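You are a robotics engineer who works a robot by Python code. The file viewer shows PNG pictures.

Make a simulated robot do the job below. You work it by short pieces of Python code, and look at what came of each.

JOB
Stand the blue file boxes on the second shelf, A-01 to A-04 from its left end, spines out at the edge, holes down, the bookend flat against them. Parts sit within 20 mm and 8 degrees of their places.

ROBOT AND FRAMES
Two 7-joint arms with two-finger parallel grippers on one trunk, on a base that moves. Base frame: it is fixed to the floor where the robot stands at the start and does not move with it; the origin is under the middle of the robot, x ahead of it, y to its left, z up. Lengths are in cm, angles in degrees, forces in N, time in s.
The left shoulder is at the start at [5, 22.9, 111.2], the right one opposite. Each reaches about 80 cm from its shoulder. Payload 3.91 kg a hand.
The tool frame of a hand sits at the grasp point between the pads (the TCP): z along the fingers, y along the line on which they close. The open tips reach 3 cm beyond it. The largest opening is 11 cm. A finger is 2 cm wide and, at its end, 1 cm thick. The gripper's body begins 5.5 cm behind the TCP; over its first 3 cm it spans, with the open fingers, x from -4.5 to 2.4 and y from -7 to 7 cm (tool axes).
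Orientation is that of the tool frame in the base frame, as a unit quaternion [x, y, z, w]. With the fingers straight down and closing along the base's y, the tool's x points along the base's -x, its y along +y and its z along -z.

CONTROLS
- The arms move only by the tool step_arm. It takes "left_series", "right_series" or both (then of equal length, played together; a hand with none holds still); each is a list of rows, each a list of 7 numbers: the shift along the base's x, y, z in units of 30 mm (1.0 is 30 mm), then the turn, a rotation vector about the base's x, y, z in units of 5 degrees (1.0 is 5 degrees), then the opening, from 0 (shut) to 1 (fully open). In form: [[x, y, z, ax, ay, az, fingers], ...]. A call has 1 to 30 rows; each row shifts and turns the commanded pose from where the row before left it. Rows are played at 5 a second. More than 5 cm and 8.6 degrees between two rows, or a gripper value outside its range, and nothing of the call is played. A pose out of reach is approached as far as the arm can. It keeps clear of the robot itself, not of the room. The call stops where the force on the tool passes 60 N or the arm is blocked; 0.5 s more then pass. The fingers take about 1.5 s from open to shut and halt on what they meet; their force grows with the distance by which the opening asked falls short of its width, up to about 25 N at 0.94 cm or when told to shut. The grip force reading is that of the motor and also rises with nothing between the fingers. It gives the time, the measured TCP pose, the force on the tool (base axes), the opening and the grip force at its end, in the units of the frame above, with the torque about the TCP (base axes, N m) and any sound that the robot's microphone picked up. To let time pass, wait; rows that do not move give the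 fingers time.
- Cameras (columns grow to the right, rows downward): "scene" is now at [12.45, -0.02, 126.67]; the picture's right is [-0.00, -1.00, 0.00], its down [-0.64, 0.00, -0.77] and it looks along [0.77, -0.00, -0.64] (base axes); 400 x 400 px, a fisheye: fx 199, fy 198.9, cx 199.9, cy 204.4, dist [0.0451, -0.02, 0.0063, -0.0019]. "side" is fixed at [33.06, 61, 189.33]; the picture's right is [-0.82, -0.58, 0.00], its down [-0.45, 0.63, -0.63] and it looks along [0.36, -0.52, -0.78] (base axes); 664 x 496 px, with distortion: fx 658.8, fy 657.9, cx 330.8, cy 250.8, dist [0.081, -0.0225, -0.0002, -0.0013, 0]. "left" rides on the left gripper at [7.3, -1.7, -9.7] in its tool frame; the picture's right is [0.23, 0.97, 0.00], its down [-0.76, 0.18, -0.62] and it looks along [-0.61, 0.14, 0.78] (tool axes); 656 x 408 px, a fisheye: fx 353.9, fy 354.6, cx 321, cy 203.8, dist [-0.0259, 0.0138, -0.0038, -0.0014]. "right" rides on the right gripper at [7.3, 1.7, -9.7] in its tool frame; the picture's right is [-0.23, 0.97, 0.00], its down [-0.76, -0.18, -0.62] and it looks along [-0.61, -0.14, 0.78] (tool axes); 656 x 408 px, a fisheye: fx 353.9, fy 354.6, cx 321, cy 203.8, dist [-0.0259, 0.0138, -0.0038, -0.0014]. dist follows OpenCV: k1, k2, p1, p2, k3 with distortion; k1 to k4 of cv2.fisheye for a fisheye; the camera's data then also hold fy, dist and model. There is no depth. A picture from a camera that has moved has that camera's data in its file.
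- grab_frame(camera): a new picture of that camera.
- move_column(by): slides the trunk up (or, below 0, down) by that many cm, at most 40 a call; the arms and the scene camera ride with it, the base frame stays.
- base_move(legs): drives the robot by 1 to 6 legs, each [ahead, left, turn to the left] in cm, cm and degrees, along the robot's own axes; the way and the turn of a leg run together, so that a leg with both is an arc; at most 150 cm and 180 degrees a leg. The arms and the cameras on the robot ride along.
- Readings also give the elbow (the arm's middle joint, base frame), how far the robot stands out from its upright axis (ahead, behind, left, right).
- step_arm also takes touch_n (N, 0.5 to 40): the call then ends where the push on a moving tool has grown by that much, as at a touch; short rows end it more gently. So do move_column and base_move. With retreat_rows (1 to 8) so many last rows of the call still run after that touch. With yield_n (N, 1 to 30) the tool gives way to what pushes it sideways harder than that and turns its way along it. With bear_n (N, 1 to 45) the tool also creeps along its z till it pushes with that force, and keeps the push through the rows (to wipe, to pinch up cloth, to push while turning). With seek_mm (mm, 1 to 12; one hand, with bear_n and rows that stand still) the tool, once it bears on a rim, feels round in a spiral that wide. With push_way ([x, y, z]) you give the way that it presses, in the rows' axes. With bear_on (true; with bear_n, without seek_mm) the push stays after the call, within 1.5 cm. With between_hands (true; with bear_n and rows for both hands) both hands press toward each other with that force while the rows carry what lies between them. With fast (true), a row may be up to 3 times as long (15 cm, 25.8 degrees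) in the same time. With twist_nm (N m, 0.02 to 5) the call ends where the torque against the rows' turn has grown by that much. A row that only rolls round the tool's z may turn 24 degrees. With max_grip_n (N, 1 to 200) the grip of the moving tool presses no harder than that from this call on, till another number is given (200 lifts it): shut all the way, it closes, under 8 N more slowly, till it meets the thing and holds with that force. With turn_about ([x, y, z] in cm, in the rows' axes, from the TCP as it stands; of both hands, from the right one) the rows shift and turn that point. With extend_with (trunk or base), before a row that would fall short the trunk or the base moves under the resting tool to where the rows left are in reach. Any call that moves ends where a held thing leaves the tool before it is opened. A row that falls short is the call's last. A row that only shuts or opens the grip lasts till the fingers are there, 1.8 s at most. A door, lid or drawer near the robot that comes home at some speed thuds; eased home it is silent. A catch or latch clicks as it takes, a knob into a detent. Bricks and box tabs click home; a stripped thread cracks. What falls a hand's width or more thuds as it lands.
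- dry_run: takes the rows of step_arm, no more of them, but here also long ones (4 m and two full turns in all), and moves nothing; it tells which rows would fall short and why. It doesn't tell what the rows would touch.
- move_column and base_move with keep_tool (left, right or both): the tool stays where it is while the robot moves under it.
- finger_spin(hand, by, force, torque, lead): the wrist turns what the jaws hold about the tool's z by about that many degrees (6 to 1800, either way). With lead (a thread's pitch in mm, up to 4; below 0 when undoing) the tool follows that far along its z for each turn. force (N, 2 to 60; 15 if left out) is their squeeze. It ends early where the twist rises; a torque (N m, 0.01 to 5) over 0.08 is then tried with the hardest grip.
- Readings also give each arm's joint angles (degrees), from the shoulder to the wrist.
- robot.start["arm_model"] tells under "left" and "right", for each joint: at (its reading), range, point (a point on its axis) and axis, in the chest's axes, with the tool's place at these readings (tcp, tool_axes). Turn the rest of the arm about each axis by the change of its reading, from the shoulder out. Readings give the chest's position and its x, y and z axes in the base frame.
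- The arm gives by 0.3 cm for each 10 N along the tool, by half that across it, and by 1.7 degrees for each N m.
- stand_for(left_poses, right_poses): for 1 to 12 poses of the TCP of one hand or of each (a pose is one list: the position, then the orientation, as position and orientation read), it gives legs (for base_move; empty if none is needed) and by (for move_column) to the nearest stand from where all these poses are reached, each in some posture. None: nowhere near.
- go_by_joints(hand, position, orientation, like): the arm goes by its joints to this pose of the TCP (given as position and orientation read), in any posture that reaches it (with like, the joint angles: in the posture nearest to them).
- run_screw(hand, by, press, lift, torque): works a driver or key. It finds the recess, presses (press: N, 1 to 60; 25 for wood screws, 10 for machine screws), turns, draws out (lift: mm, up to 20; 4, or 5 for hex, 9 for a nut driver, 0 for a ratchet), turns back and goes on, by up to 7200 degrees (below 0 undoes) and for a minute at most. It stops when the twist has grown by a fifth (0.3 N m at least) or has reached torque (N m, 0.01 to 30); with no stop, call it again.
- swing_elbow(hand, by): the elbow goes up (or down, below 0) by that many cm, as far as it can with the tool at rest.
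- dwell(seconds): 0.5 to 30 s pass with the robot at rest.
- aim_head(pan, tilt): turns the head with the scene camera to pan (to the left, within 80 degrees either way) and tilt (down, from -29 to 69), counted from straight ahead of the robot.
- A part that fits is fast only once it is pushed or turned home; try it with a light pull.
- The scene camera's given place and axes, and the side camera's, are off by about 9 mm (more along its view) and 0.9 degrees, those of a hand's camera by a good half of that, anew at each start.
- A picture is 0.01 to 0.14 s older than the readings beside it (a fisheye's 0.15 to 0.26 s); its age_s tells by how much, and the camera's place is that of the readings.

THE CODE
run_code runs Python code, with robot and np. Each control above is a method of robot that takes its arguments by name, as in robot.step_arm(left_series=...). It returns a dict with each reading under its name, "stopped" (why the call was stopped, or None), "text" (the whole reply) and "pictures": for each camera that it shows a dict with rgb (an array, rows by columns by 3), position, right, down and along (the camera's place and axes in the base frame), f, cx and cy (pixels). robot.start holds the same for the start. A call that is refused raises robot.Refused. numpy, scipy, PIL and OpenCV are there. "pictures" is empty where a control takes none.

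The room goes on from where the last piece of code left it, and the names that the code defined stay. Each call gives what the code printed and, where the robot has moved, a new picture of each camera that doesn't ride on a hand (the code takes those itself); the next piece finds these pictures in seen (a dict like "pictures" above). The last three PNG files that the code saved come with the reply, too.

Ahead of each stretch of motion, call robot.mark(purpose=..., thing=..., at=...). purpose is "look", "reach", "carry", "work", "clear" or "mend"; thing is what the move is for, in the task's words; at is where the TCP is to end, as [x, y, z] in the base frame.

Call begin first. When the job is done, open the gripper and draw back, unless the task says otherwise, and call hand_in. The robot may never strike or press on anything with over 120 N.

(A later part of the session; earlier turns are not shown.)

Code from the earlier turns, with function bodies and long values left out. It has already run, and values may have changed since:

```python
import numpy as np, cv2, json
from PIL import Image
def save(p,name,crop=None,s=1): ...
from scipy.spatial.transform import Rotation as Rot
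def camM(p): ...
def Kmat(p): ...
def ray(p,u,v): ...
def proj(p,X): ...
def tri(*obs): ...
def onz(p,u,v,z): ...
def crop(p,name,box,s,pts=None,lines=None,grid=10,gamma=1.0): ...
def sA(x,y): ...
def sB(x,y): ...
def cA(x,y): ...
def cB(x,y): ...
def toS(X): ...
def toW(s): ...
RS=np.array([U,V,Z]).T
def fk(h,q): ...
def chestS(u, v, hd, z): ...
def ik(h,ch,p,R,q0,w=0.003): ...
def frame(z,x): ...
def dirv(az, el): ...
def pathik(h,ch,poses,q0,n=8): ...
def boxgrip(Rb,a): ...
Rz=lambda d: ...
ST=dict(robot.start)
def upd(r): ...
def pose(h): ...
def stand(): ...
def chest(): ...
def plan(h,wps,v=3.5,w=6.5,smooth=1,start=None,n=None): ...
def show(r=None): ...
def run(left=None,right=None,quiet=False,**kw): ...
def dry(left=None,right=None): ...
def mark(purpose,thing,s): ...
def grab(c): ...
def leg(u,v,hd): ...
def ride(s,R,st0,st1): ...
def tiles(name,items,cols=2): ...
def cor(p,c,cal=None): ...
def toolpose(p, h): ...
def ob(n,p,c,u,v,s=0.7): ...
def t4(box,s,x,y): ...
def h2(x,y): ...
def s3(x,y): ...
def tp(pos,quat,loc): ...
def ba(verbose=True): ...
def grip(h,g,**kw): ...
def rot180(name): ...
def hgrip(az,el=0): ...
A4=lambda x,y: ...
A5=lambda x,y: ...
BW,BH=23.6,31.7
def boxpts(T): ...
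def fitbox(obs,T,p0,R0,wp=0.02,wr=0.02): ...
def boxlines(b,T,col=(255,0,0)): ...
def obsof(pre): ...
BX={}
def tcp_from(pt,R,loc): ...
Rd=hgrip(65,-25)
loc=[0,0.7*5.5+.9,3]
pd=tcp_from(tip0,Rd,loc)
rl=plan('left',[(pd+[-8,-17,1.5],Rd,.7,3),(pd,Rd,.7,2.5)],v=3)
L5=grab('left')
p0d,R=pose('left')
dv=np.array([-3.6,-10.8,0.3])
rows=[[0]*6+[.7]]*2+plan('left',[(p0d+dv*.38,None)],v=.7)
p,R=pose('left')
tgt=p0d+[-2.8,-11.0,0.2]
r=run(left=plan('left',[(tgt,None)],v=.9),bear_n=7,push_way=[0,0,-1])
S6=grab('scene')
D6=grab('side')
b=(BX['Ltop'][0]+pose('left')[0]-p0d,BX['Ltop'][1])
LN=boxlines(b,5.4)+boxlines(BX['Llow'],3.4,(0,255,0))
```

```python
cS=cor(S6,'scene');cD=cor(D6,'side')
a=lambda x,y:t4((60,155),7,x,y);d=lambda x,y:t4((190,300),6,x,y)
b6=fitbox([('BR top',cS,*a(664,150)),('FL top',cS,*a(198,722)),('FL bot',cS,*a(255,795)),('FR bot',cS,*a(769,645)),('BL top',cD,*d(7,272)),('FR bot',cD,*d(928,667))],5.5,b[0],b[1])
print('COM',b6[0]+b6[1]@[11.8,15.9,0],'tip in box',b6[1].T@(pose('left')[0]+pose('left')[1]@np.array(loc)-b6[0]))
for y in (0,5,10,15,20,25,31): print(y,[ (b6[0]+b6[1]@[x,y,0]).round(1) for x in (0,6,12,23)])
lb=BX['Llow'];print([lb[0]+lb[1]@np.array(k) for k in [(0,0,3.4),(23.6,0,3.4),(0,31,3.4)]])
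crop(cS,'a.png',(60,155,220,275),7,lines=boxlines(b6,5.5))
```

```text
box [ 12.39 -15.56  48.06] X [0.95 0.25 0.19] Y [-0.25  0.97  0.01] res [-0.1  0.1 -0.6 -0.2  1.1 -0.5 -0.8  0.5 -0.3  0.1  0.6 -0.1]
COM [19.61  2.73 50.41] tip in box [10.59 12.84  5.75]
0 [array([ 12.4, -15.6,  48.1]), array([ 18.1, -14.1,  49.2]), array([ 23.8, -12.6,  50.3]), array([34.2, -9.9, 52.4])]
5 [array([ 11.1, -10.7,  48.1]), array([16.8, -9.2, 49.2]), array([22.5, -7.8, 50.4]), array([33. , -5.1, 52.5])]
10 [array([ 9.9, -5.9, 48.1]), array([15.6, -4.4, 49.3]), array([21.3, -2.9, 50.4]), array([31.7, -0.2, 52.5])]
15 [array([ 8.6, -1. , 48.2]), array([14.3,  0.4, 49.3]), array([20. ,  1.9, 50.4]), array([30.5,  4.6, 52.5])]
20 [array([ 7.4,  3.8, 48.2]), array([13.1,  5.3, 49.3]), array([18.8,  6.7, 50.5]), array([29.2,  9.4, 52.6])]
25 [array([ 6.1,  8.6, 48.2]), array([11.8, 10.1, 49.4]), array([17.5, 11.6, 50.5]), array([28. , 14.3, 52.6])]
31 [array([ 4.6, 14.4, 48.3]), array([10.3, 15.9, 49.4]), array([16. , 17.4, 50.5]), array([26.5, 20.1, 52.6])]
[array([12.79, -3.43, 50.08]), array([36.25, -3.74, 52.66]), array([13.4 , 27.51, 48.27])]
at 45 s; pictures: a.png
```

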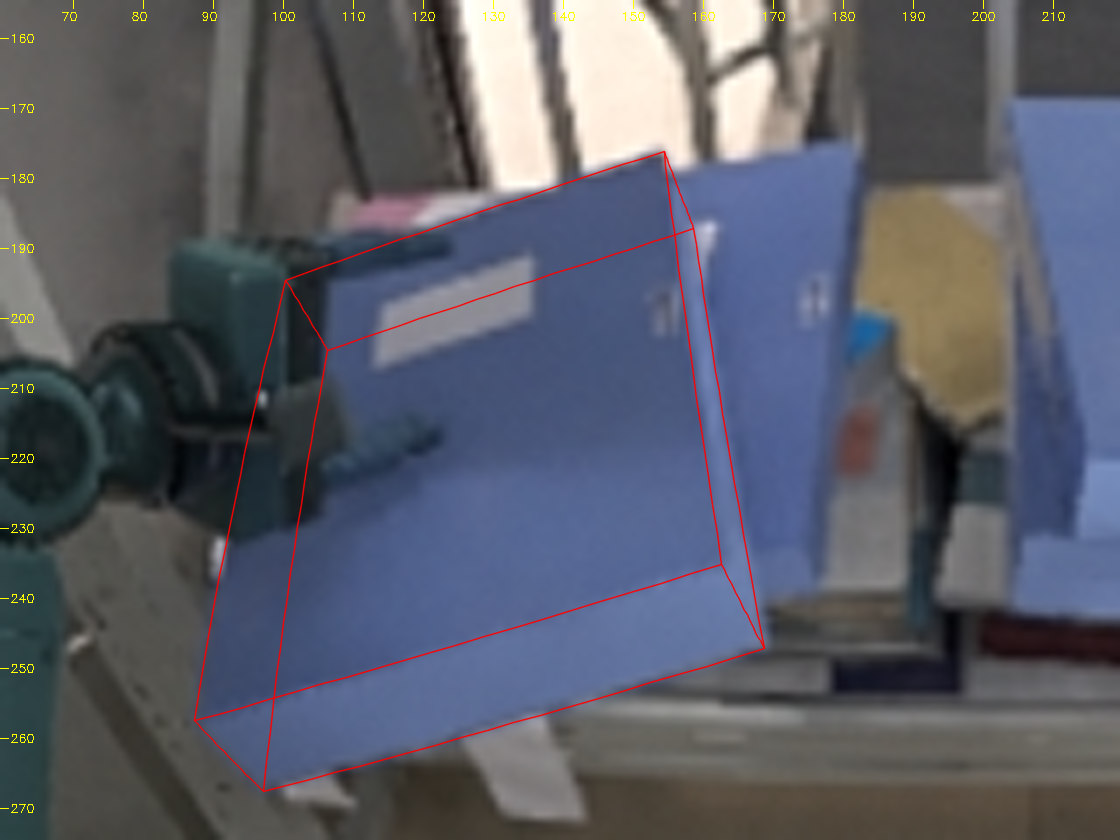

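```python
p,R=pose('left')
pre=np.array([3.5,-16.5,55.5])
wl=[(p+[0,0,2],None,.7,.6),(p+[-1,-2,4.5],None,.7,1.5),([4.5,-16,64.5],hgrip(50,-12),1,2.5),(pre,hgrip(40,0),1,2)]
rl=plan('left',wl);dry(left=rl)
q=pathik('left',chest(),[(w[0],w[1] if w[1] is not None else R) for w in wl],ST['left_joint angles'])
mark('reach','blue file box',pre)
r=run(left=rl)
S7=grab('scene');D7=grab('side');L7=grab('left')
crop(S7,'a.png',(40,155,220,285),7);crop(D7,'b.png',(170,300,370,480),5,grid=20);save(L7,'c.png',None,2)
```

```text
20 rows: every row is in reach
left [17.8 -1.5 63.4] q [ 18.  19.   7. 109.  44. -68.  70.] err 0.00 elb [ 11. -42.  54.] wr [ 11. -17.  71.]
left [16.8 -3.5 65.9] q [ 18.  21.   9. 114.  46. -72.  72.] err 0.00 elb [ 10. -42.  54.] wr [ 10. -19.  74.]
left [  4.5 -16.   64.5] q [ -1.  25.  42. 108.  93. -82.  36.] err 0.01 elb [  7. -52.  54.] wr [ -7. -30.  68.]
left [  3.5 -16.5  55.5] q [  1.  22.  41.  84. 106. -91.   9.] err 0.00 elb [  9. -51.  53.] wr [-11. -29.  56.]
left [  3.72 -16.62  55.22] z [ 0.77  0.64 -0.  ] x [ 0.64 -0.77 -0.  ] F [ 0.46 -0.53  1.1 ] T [-0.03 -0.03  0.01] w 10.79 0.0 
    q [0.2, 21.7, 40.4, 84.4, 106.2, -90.3, 8.5] elb [  8.72 -51.11  52.93]
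right [ 67.72 -15.06  63.17] z [-0.06  0.7  -0.71] x [ 0.06 -0.7  -0.71] F [-0.22 -1.12 -0.7 ] T [-0.01 -0.01 -0.02] w 3.33 0.1 
    q [20.0, 48.9, -21.4, 139.8, 31.2, -89.9, 43.5] elb [ 90.17 -43.9   62.01]
stand [ 44.3 -57.8   0.1] chest z 81.09 t 49.5
at 50 s; pictures: scene, side, a.png, b.png, c.png
```

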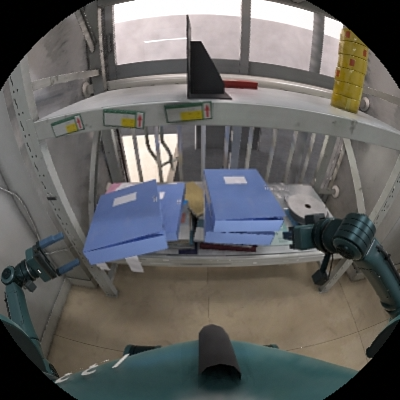

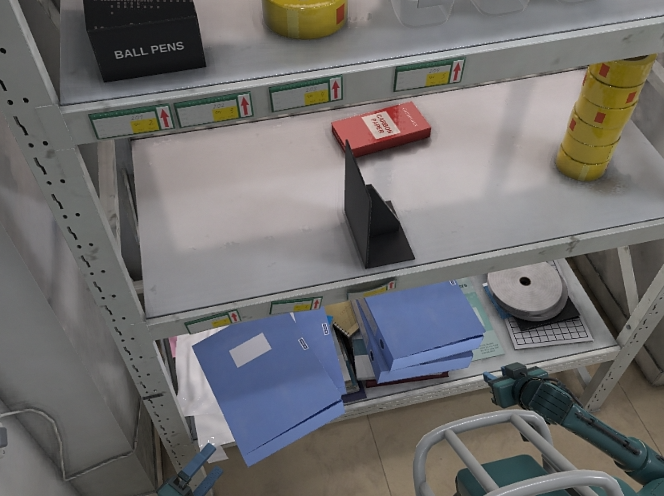

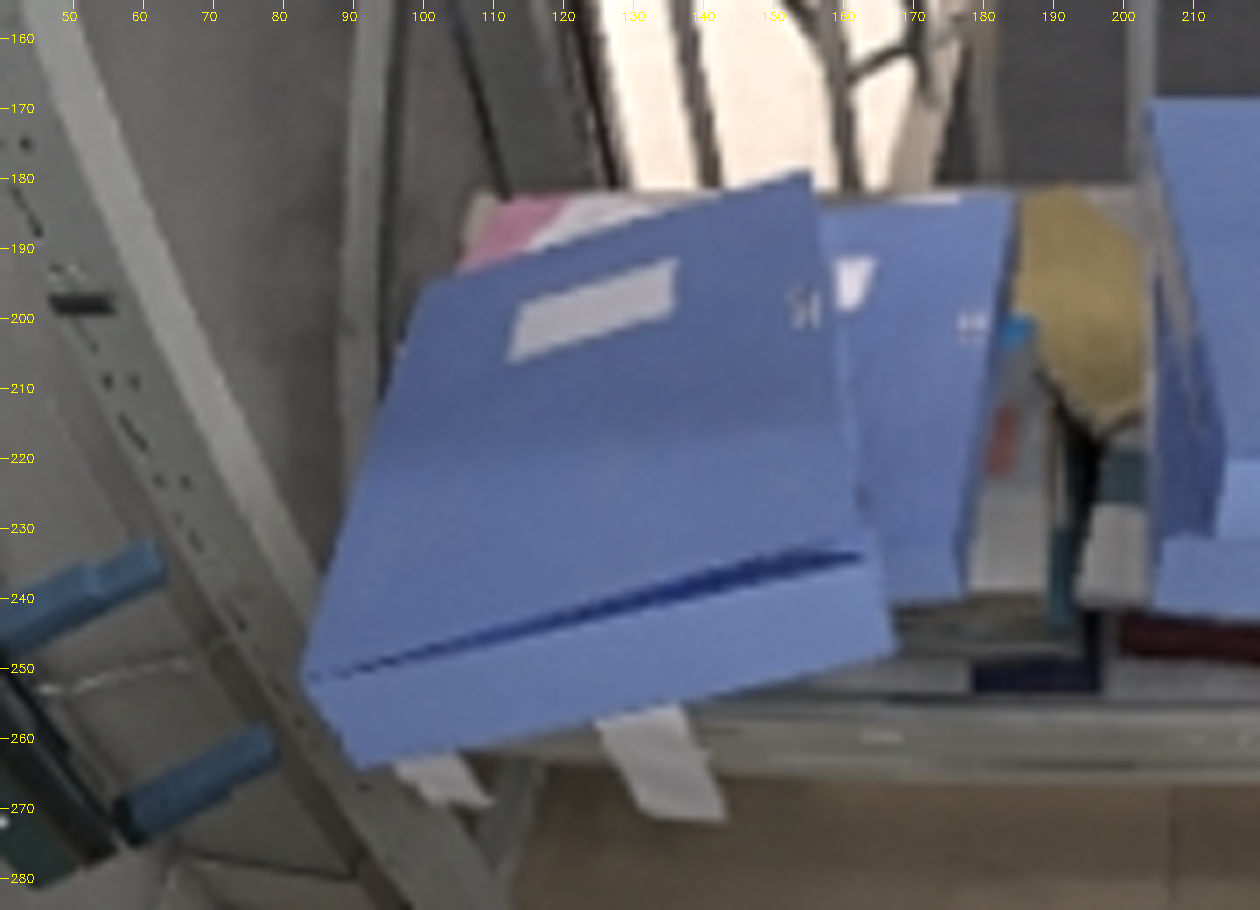

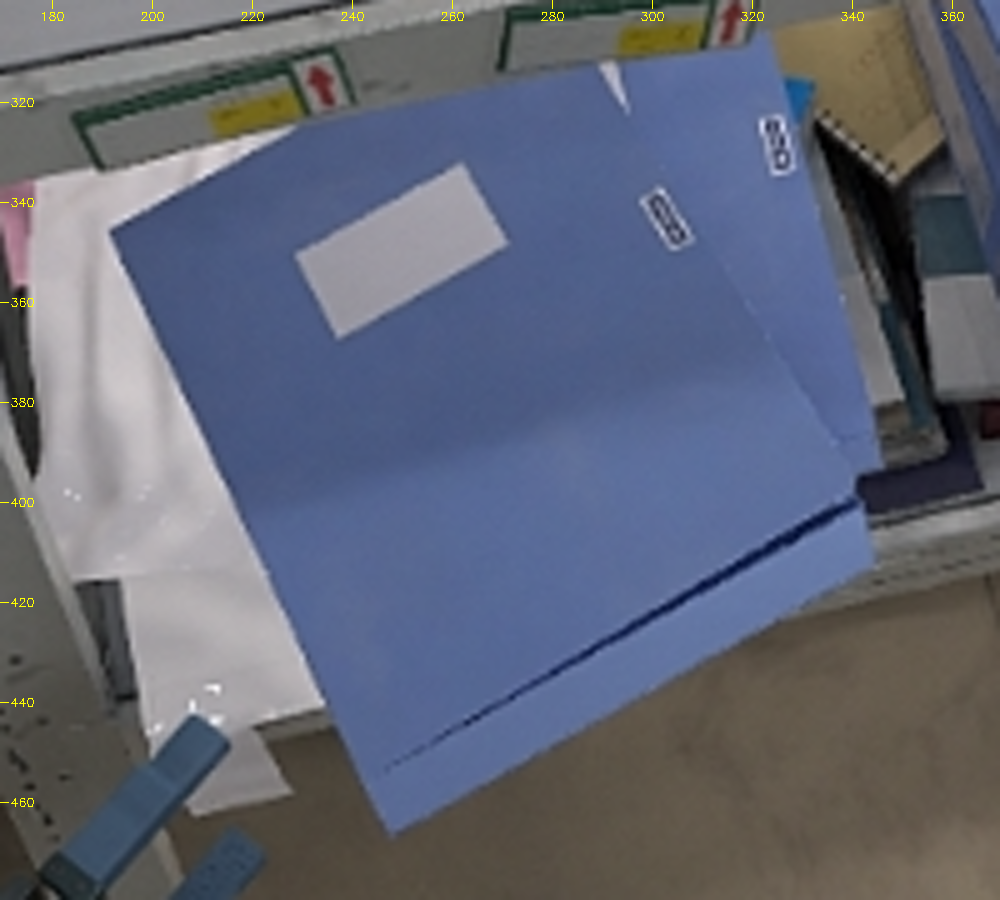

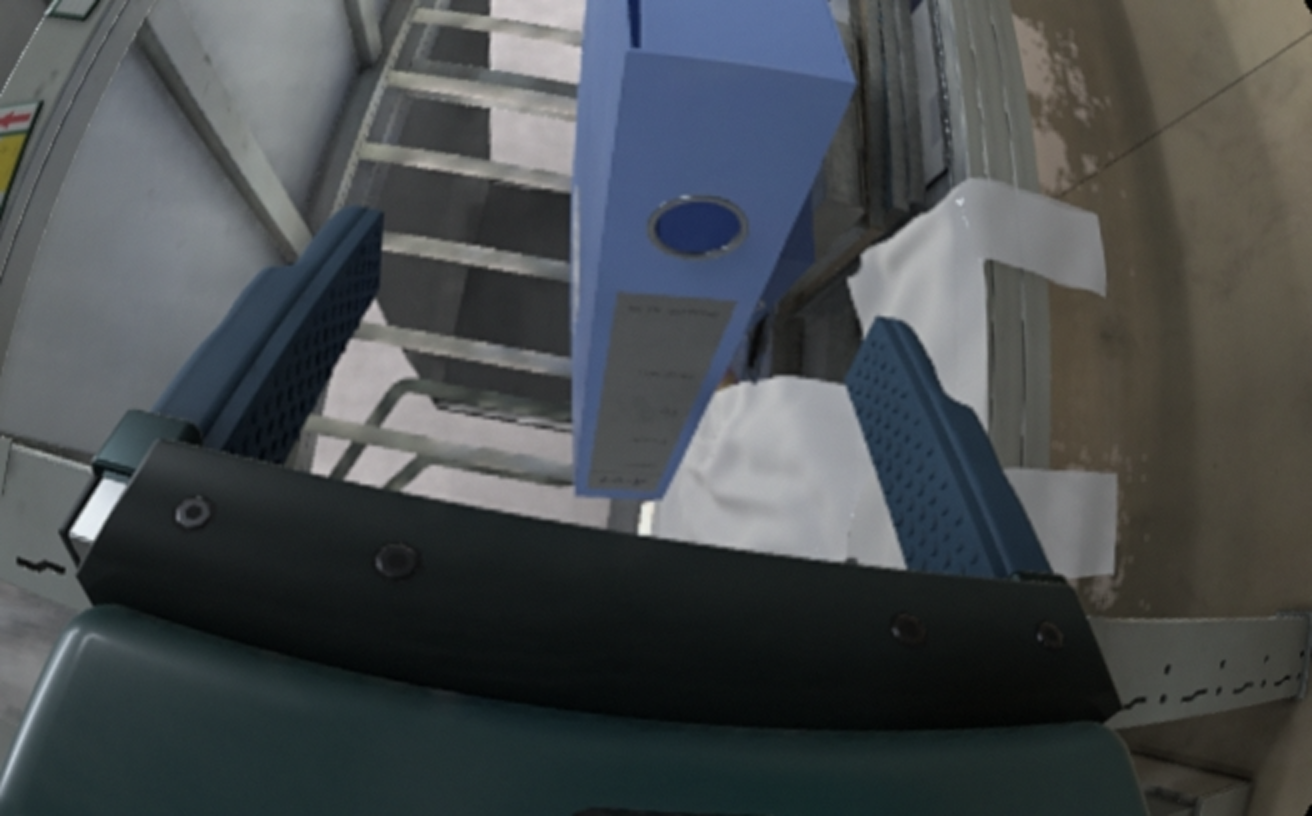

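```python
cS=cor(S7,'scene');cD=cor(D7,'side');cL=cor(L7,'left')
a=lambda x,y:t4((40,155),7,x,y);d=lambda x,y:t4((170,300),5,x,y)
b7=fitbox([('BL top',cS,*a(424,290)),('FL top',cS,*a(301,682)),('FL bot',cS,*a(356,769)),('FR bot',cS,*a(897,652)),('BL top',cD,*d(109,231)),('FR bot',cD,*d(875,566)),('FL bot',cD,*d(391,836)),
 ('FL top',cL,*h2(626,50)),('FL bot',cL,*h2(854,82)),('BL top',cL,*h2(577,495)),('BL bot',cL,*h2(662,498))],5.5,b[0],b[1])
GA,GD,GY=25,2.3,7.0
def gpose(b,T,a=None,d=None,y=None):
    a=GA if a is None else a;d=GD if d is None else d;y=GY if y is None else y
    return b[0]+b[1]@np.array([d,y,T/2]),boxgrip(b[1],a)
pg,Rg=gpose(b7,5.5);print(pg,Rg)
for k in [(1,5.5,3),(-1,5.5,3),(-1,6.5,3),(-1,2.7,3),(1,2.7,3)]: print(k,pg+Rg@np.array(k))
pathik('left',chest(),[(pg-7*Rg[:,2],Rg),(pg,Rg)],ST['left_joint angles'])
def label_view(c,b,T,name,y0=24,y1=31.7,s=60):
    ys=np.linspace(y1,y0,int((y1-y0)*s));zs=np.linspace(0,T,int(T*s))
    G=np.array([[0,y,z] for y in ys for z in zs]);uv=proj(c,G@b[1].T+b[0]).astype(np.float32).reshape(len(ys),len(zs),2)
    im=cv2.remap(c['rgb'],uv[...,0],uv[...,1],cv2.INTER_CUBIC).astype(float);g=im.mean(2);m=np.median(g)
    out=np.clip((g-m)*6+170,0,255).astype(np.uint8)
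    if name:Image.fromarray(out).save(name)
    return out
label_view(cL,b7,5.5,'a.png',18)
crop(cL,'b.png',(260,0,460,270),4,lines=boxlines(b7,5.5),grid=20)
```

```text
box [ 11.96 -16.46  51.03] X [0.96 0.25 0.09] Y [-0.24  0.96 -0.1 ] res [ 0.5 -0.5  0.2 -0.5  0.9 -0.2 -0.   0.1  0.2  0.8  0.6 -0.3  0.5  0.3 -0.7  0.1  0.7  0.3 -1.1 -0.1  0.9  0.2]
[12.16 -8.93 53.27] [[ 0.63  0.11  0.77]
 [-0.77 -0.07  0.64]
 [ 0.13 -0.99  0.04]]
(1, 5.5, 3) [15.72 -8.18 48.07]
(-1, 5.5, 3) [14.46 -6.65 47.82]
(-1, 6.5, 3) [14.57 -6.72 46.83]
(-1, 2.7, 3) [14.14 -6.44 50.59]
(1, 2.7, 3) [15.4  -7.98 50.85]
left [  6.8 -13.4  53. ] q [  3.  19.  34.  79. 106. -86.  11.] err 0.00 elb [ 10. -50.  52.] wr [ -8. -25.  52.]
left [12.2 -8.9 53.3] q [  8.  16.  27.  81. 102. -79.  12.] err 0.00 elb [ 12. -47.  52.] wr [ -2. -21.  53.]
at 50 s; pictures: a.png, b.png
```

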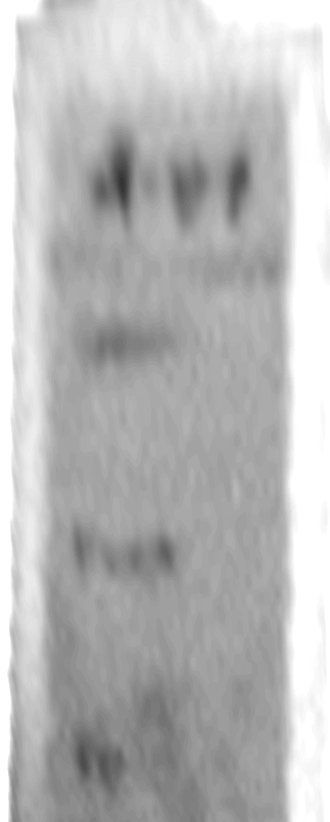

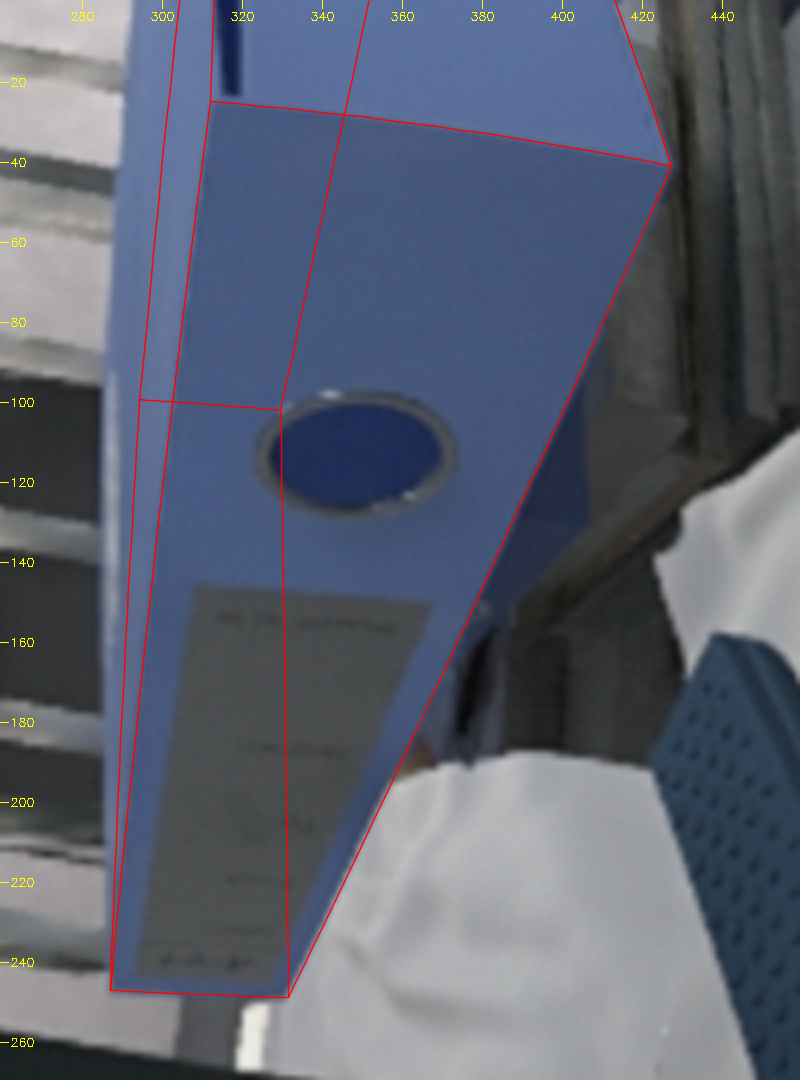

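```python
GY=8.0
pg,Rg=gpose(b7,5.5)
mark('reach','blue file box',pg)
r=run(left=plan('left',[(pg-6.5*Rg[:,2],Rg,.9,1.3),(pg,Rg,.8,1.0)]),touch_n=4)
if not r['stopped']:
    r=grip('left',0)
L8=grab('left');save(L8,'a.png',None,2)
```

```text
left [11.82 -7.95 53.23] z [0.77 0.64 0.04] x [ 0.63 -0.77  0.13] F [-0.32 -0.54  0.1 ] T [-0.02 -0.03  0.01] w 8.87 0.1 
    q [10.5, 14.7, 28.5, 78.0, 99.3, -81.0, 11.6] elb [ 12.74 -45.84  52.22]
right [ 67.72 -15.06  63.17] z [-0.06  0.71 -0.71] x [ 0.06 -0.7  -0.71] F [0.46 0.53 0.3 ] T [-0.02  0.01 -0.01] w 3.33 0.0 
    q [20.0, 48.9, -21.4, 139.8, 31.2, -89.9, 43.5] elb [ 90.17 -43.9   62.01]
stand [ 44.3 -57.8   0.1] chest z 81.09 t 55.2
left [11.86 -8.   53.18] z [0.77 0.64 0.04] x [ 0.63 -0.77  0.13] F [ 0.38  0.33 -0.9 ] T [0.04 0.   0.  ] w 5.48 24.8 
    q [10.6, 14.7, 28.5, 77.7, 99.4, -81.0, 11.3] elb [ 12.59 -45.73  52.07]
right [ 67.72 -15.06  63.17] z [-0.06  0.71 -0.71] x [ 0.06 -0.7  -0.71] F [ 0.46 -0.53  0.3 ] T [ 0.01  0.02 -0.03] w 3.33 0.1 
    q [20.0, 48.9, -21.4, 139.8, 31.2, -89.9, 43.5] elb [ 90.17 -43.9   62.01]
stand [ 44.3 -57.8   0.1] chest z 81.09 t 56.4
heard thud
at 56 s; pictures: scene, side, a.png
```

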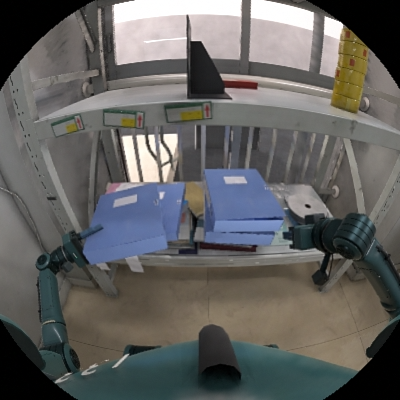

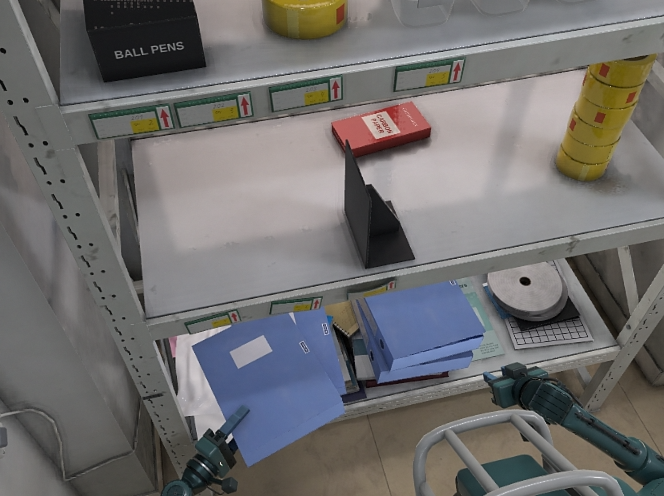

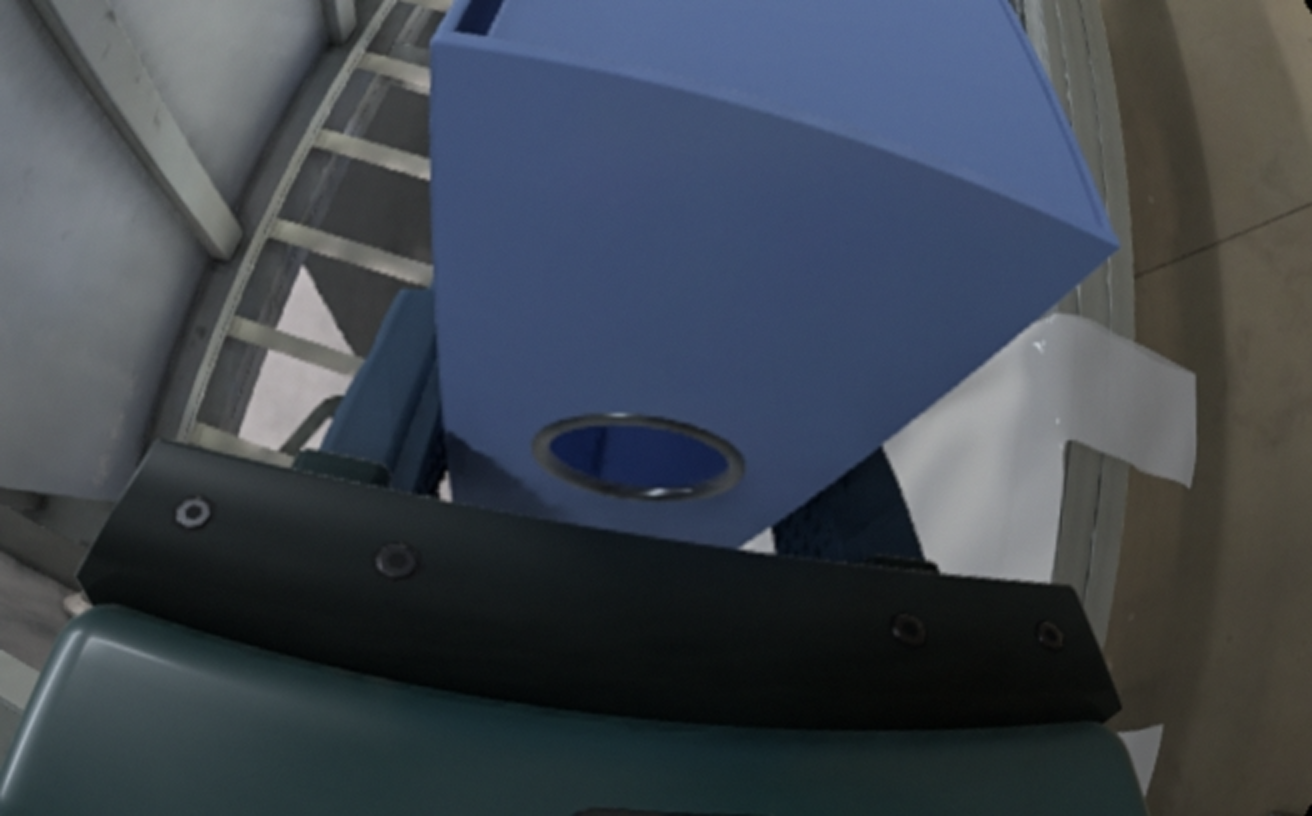

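```python
p,R=pose('left')
HB=(R.T@(b7[0]-p),R.T@b7[1]);HT=5.5   # box in the tool frame
def heldbox(p=None,R=None):
    if p is None:p,R=pose('left')
    return p+R@HB[0],R@HB[1]
def tcp_for(bp,bR): R=bR@HB[1].T;return np.array(bp,float)-R@HB[0],R
OB={'upL':([-7,-3.1,0],[-.2,2,200]),'beam2':([-1,-3.4,83.3],[115,48,90.4]),'beam3':([-1,-3.4,131.5],[115,48,138]),'wall':([-60,-200,0],[-31,50,250]),'cart':([-31,-130,0],[12,-78,80]),
    'shelf1':([-1,-3.1,28],[115,48,38]),'pileL':([13,-4,38],[37,29,53]),'stackR':([45,-2,38],[72,32,56.5]),'bookend':([40.5,-.5,90],[51,16,109.2]),'brace':([-4,0,100],[-1,48,105])}
def dbox(P,bb): 
    lo,hi=np.array(bb[0]),np.array(bb[1]);d=np.maximum(lo-P,P-hi);return (np.linalg.norm(np.maximum(d,0),axis=1)+np.minimum(d.max(1),0)).min()
def handpts(h,g):
    w=g*5.5;P=[[x,y,z] for x in(-1,1) for y in(-w-1,-w,w,w+1) for z in (3,1.5)]+[[x,y,z] for x in(-1,1) for y in(-w-1.9,w+1.9) for z in (0,-2.5,-5)]
    P+=[[x,y,z] for x in(-4.5,-1,2.4) for y in(-6,-3,0,3,6) for z in (-5.5,-8.5,-11)]
    sy=-1.7 if h=='left' else 1.7
    P+=[[7.3+x,sy+y,-9.7+z] for x in(-1,2) for y in(-1.3,1.3) for z in(-2,1)]
    return np.array(P,float)
def check(h,rows,held=False,ch=None,start=None,q0=None,skip=(),gfix=None,lim=4):
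    p,R=start if start is not None else pose(h);q=np.array(q0 if q0 is not None else ST[h+'_joint angles']);ch=ch or chest();best={};emax=0
    G=np.array([[x,y,z] for x in np.linspace(0,BW,9) for y in np.linspace(0,BH,11) for z in (0,HT)])
    for i,rw in enumerate(rows):
        p=p+np.array(rw[:3])*3@RS;R=Rot.from_rotvec(np.radians(np.array(rw[3:6])*5@RS)).as_matrix()@R
        q,e,pts=ik(h,ch,p,R,q,0.01);emax=max(emax,e)
        parts={'hand':(handpts(h,gfix if gfix is not None else (HT/11 if held else rw[6]))@R.T+p,0),'fore':(np.linspace(pts[3],pts[5],8),5),'upper':(np.linspace(pts[1],pts[3],8),5.5)}
        if held:
            b=heldbox(p,R);parts['box']=(G@b[1].T+b[0],0)
        for k,(P,rad) in parts.items():
            for n,bb in OB.items():
                if n in skip: continue
                d=dbox(P,bb)-rad
                if d<best.get((k,n),(99,))[0]:best[(k,n)]=(round(d,1),i)
    print('ik err %.2f'%emax,'q',q.round(0),'elb',pts[3].round(0),'wr',pts[5].round(0),{k:v for k,v in best.items() if v[0]<lim})
    return q,(p,R)
Rb1=Rz(10)@Rot.from_euler('xy',[-3,-4],degrees=True).as_matrix()
Rflat=Rz(12)@Rot.from_euler('xy',[8,0],degrees=True).as_matrix()
out=np.array([10,-34,58.])
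wl=[(p+[0,-1,3.5],None,0,1.2),(p+[-1,-14,4.5],None,0,2.5),(out,Rflat@HB[1].T,0,2.5)]
rl=plan('left',wl);dry(left=rl);check('left',rl,True)
```

```text
16 rows: every row is in reach
ik err 0.00 q [-28.   7.  53. 113. 121. -97.   3.] elb [ 16. -66.  54.] wr [ -5. -45.  57.] {('hand', 'pileL'): (np.float64(1.6), 0), ('box', 'upL'): (np.float64(2.8), 9), ('box', 'pileL'): (np.float64(-3.5), 0)}
at 56 s; pictures: scene, side
```

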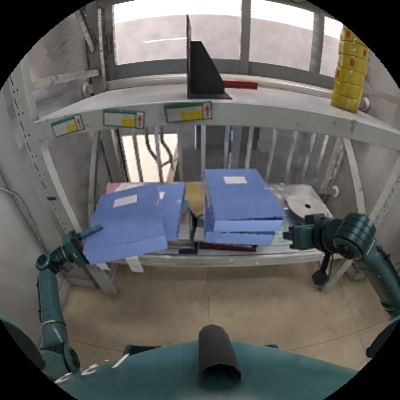

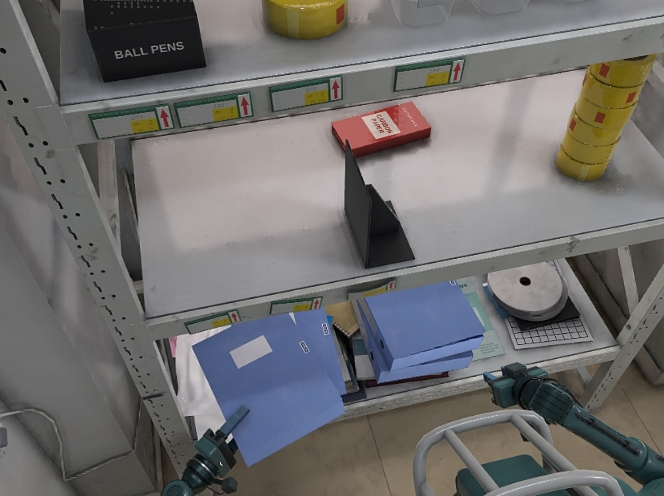

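```python
Rflat=Rz(10)@Rot.from_euler('xy',[6,-3],degrees=True).as_matrix()
out=np.array([11.5,-33.5,58.])
wl=[(p+[0,-1,3.5],None,0,1.2),(p+[.5,-14,4.5],None,0,2.2),(out,Rflat@HB[1].T,0,2.2)]
rl=plan('left',wl)
mark('carry','blue file box',out)
r=run(left=rl)
S8=grab('scene');D8=grab('side');L9=grab('left')
LN=boxlines(heldbox(),5.5)
crop(cor(S8,'scene'),'a.png',(20,155,240,375),5,lines=LN,grid=20);crop(cor(L9,'left'),'b.png',(0,0,656,408),2,lines=LN,grid=50)
```

```text
left [ 11.19 -33.34  57.83] z [0.8  0.6  0.09] x [ 0.6  -0.79 -0.07] F [-7.06  7.11 -1.5 ] T [-0.15  0.03  0.73] w 5.48 25.2 
    q [-24.9, 3.6, 53.3, 114.2, 119.0, -97.9, 7.4] elb [ 18.14 -64.48  52.61]
right [ 67.7  -15.05  63.16] z [-0.06  0.7  -0.71] x [ 0.07 -0.7  -0.71] F [-0.29 -0.12  0.2 ] T [0.01 0.01 0.  ] w 3.33 0.0 
    q [20.0, 48.9, -21.4, 139.8, 31.2, -89.8, 43.5] elb [ 90.17 -43.9   62.01]
stand [ 44.3 -57.8   0.1] chest z 81.11 t 60.2
at 60 s; pictures: scene, side, a.png, b.png
```

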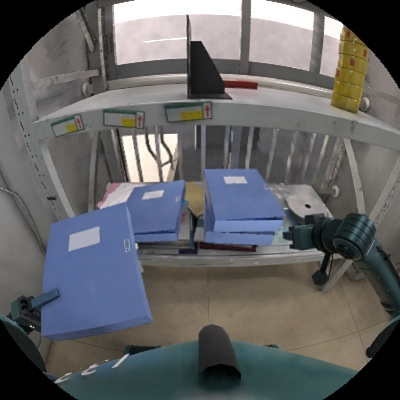

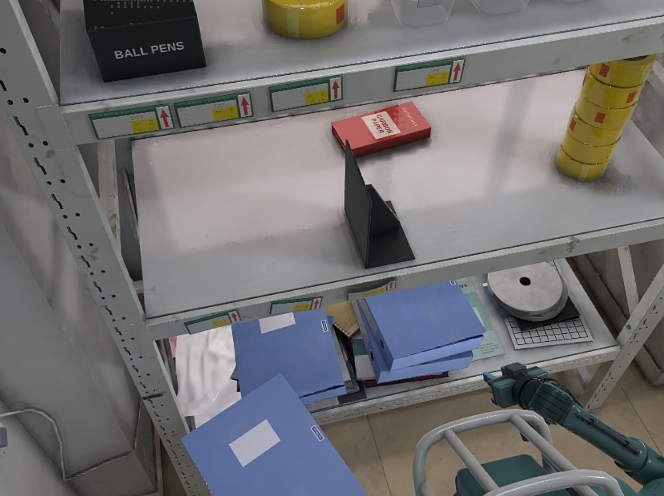

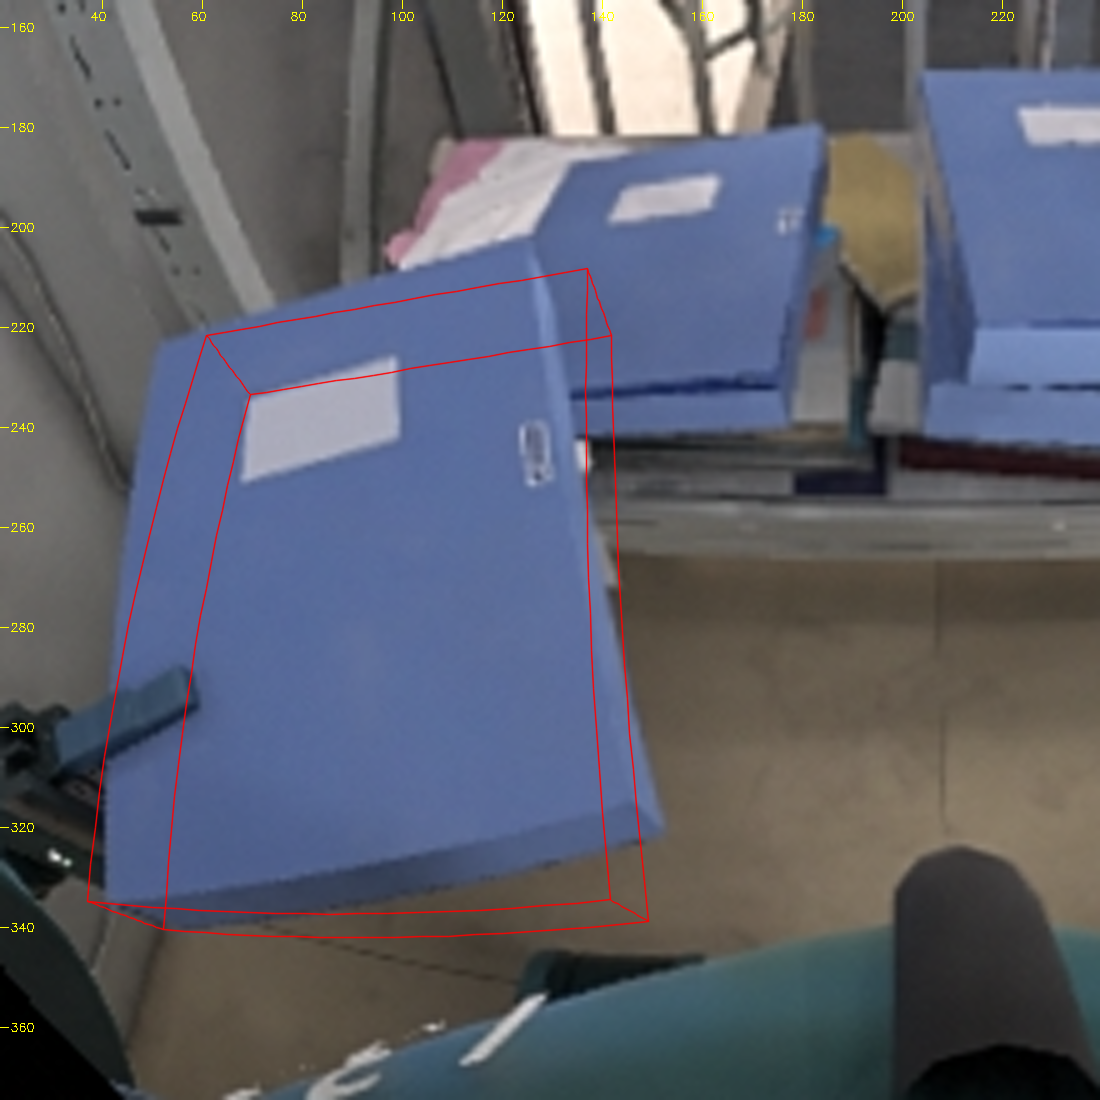

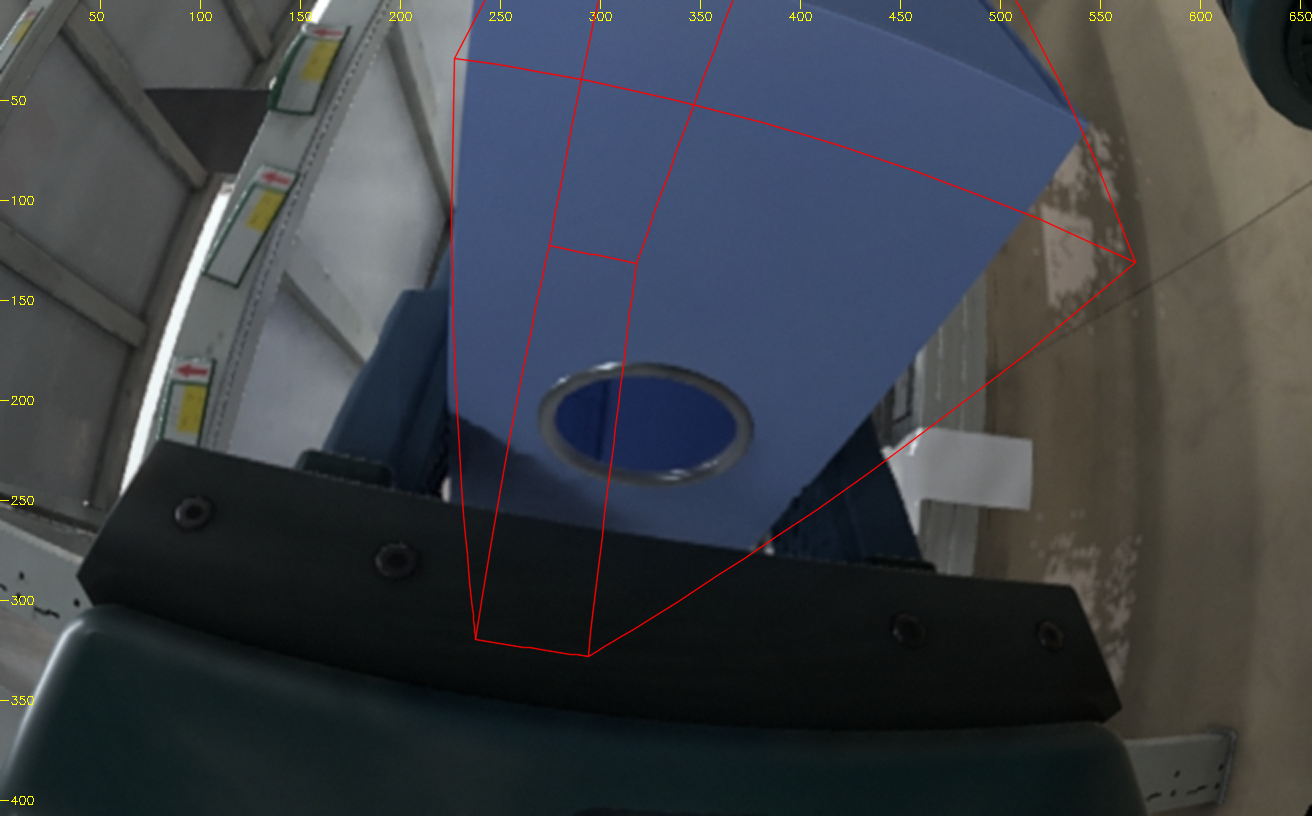

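```python
r=upd(robot.dwell(seconds=0.5));show(r)
S8=grab('scene');D8=grab('side');L9=grab('left');R9=grab('right')
crop(S8,'a.png',(0,180,260,400),5,grid=20,gamma=.6);crop(L9,'b.png',(0,0,656,408),2,grid=50,gamma=.6);crop(D8,'c.png',(150,300,664,496),2.6,grid=50,gamma=.7)
```

```text
left [ 11.18 -33.37  57.83] z [0.8  0.59 0.09] x [ 0.6  -0.8  -0.07] F [-5.99  7.25 -0.6 ] T [-0.17  0.06  0.64] w 5.48 24.6 
    q [-24.9, 3.8, 53.2, 114.1, 119.1, -98.1, 7.4] elb [ 18.06 -64.68  52.54]
right [ 67.7  -15.05  63.16] z [-0.06  0.7  -0.71] x [ 0.07 -0.7  -0.71] F [ 0.05 -0.22  0.3 ] T [-0.03  0.02  0.01] w 3.33 0.1 
    q [20.0, 48.9, -21.4, 139.8, 31.2, -89.9, 43.5] elb [ 90.17 -43.9   62.01]
stand [ 44.3 -57.8   0.1] chest z 81.11 t 60.7
at 61 s; pictures: scene, side, a.png, b.png, c.png
```

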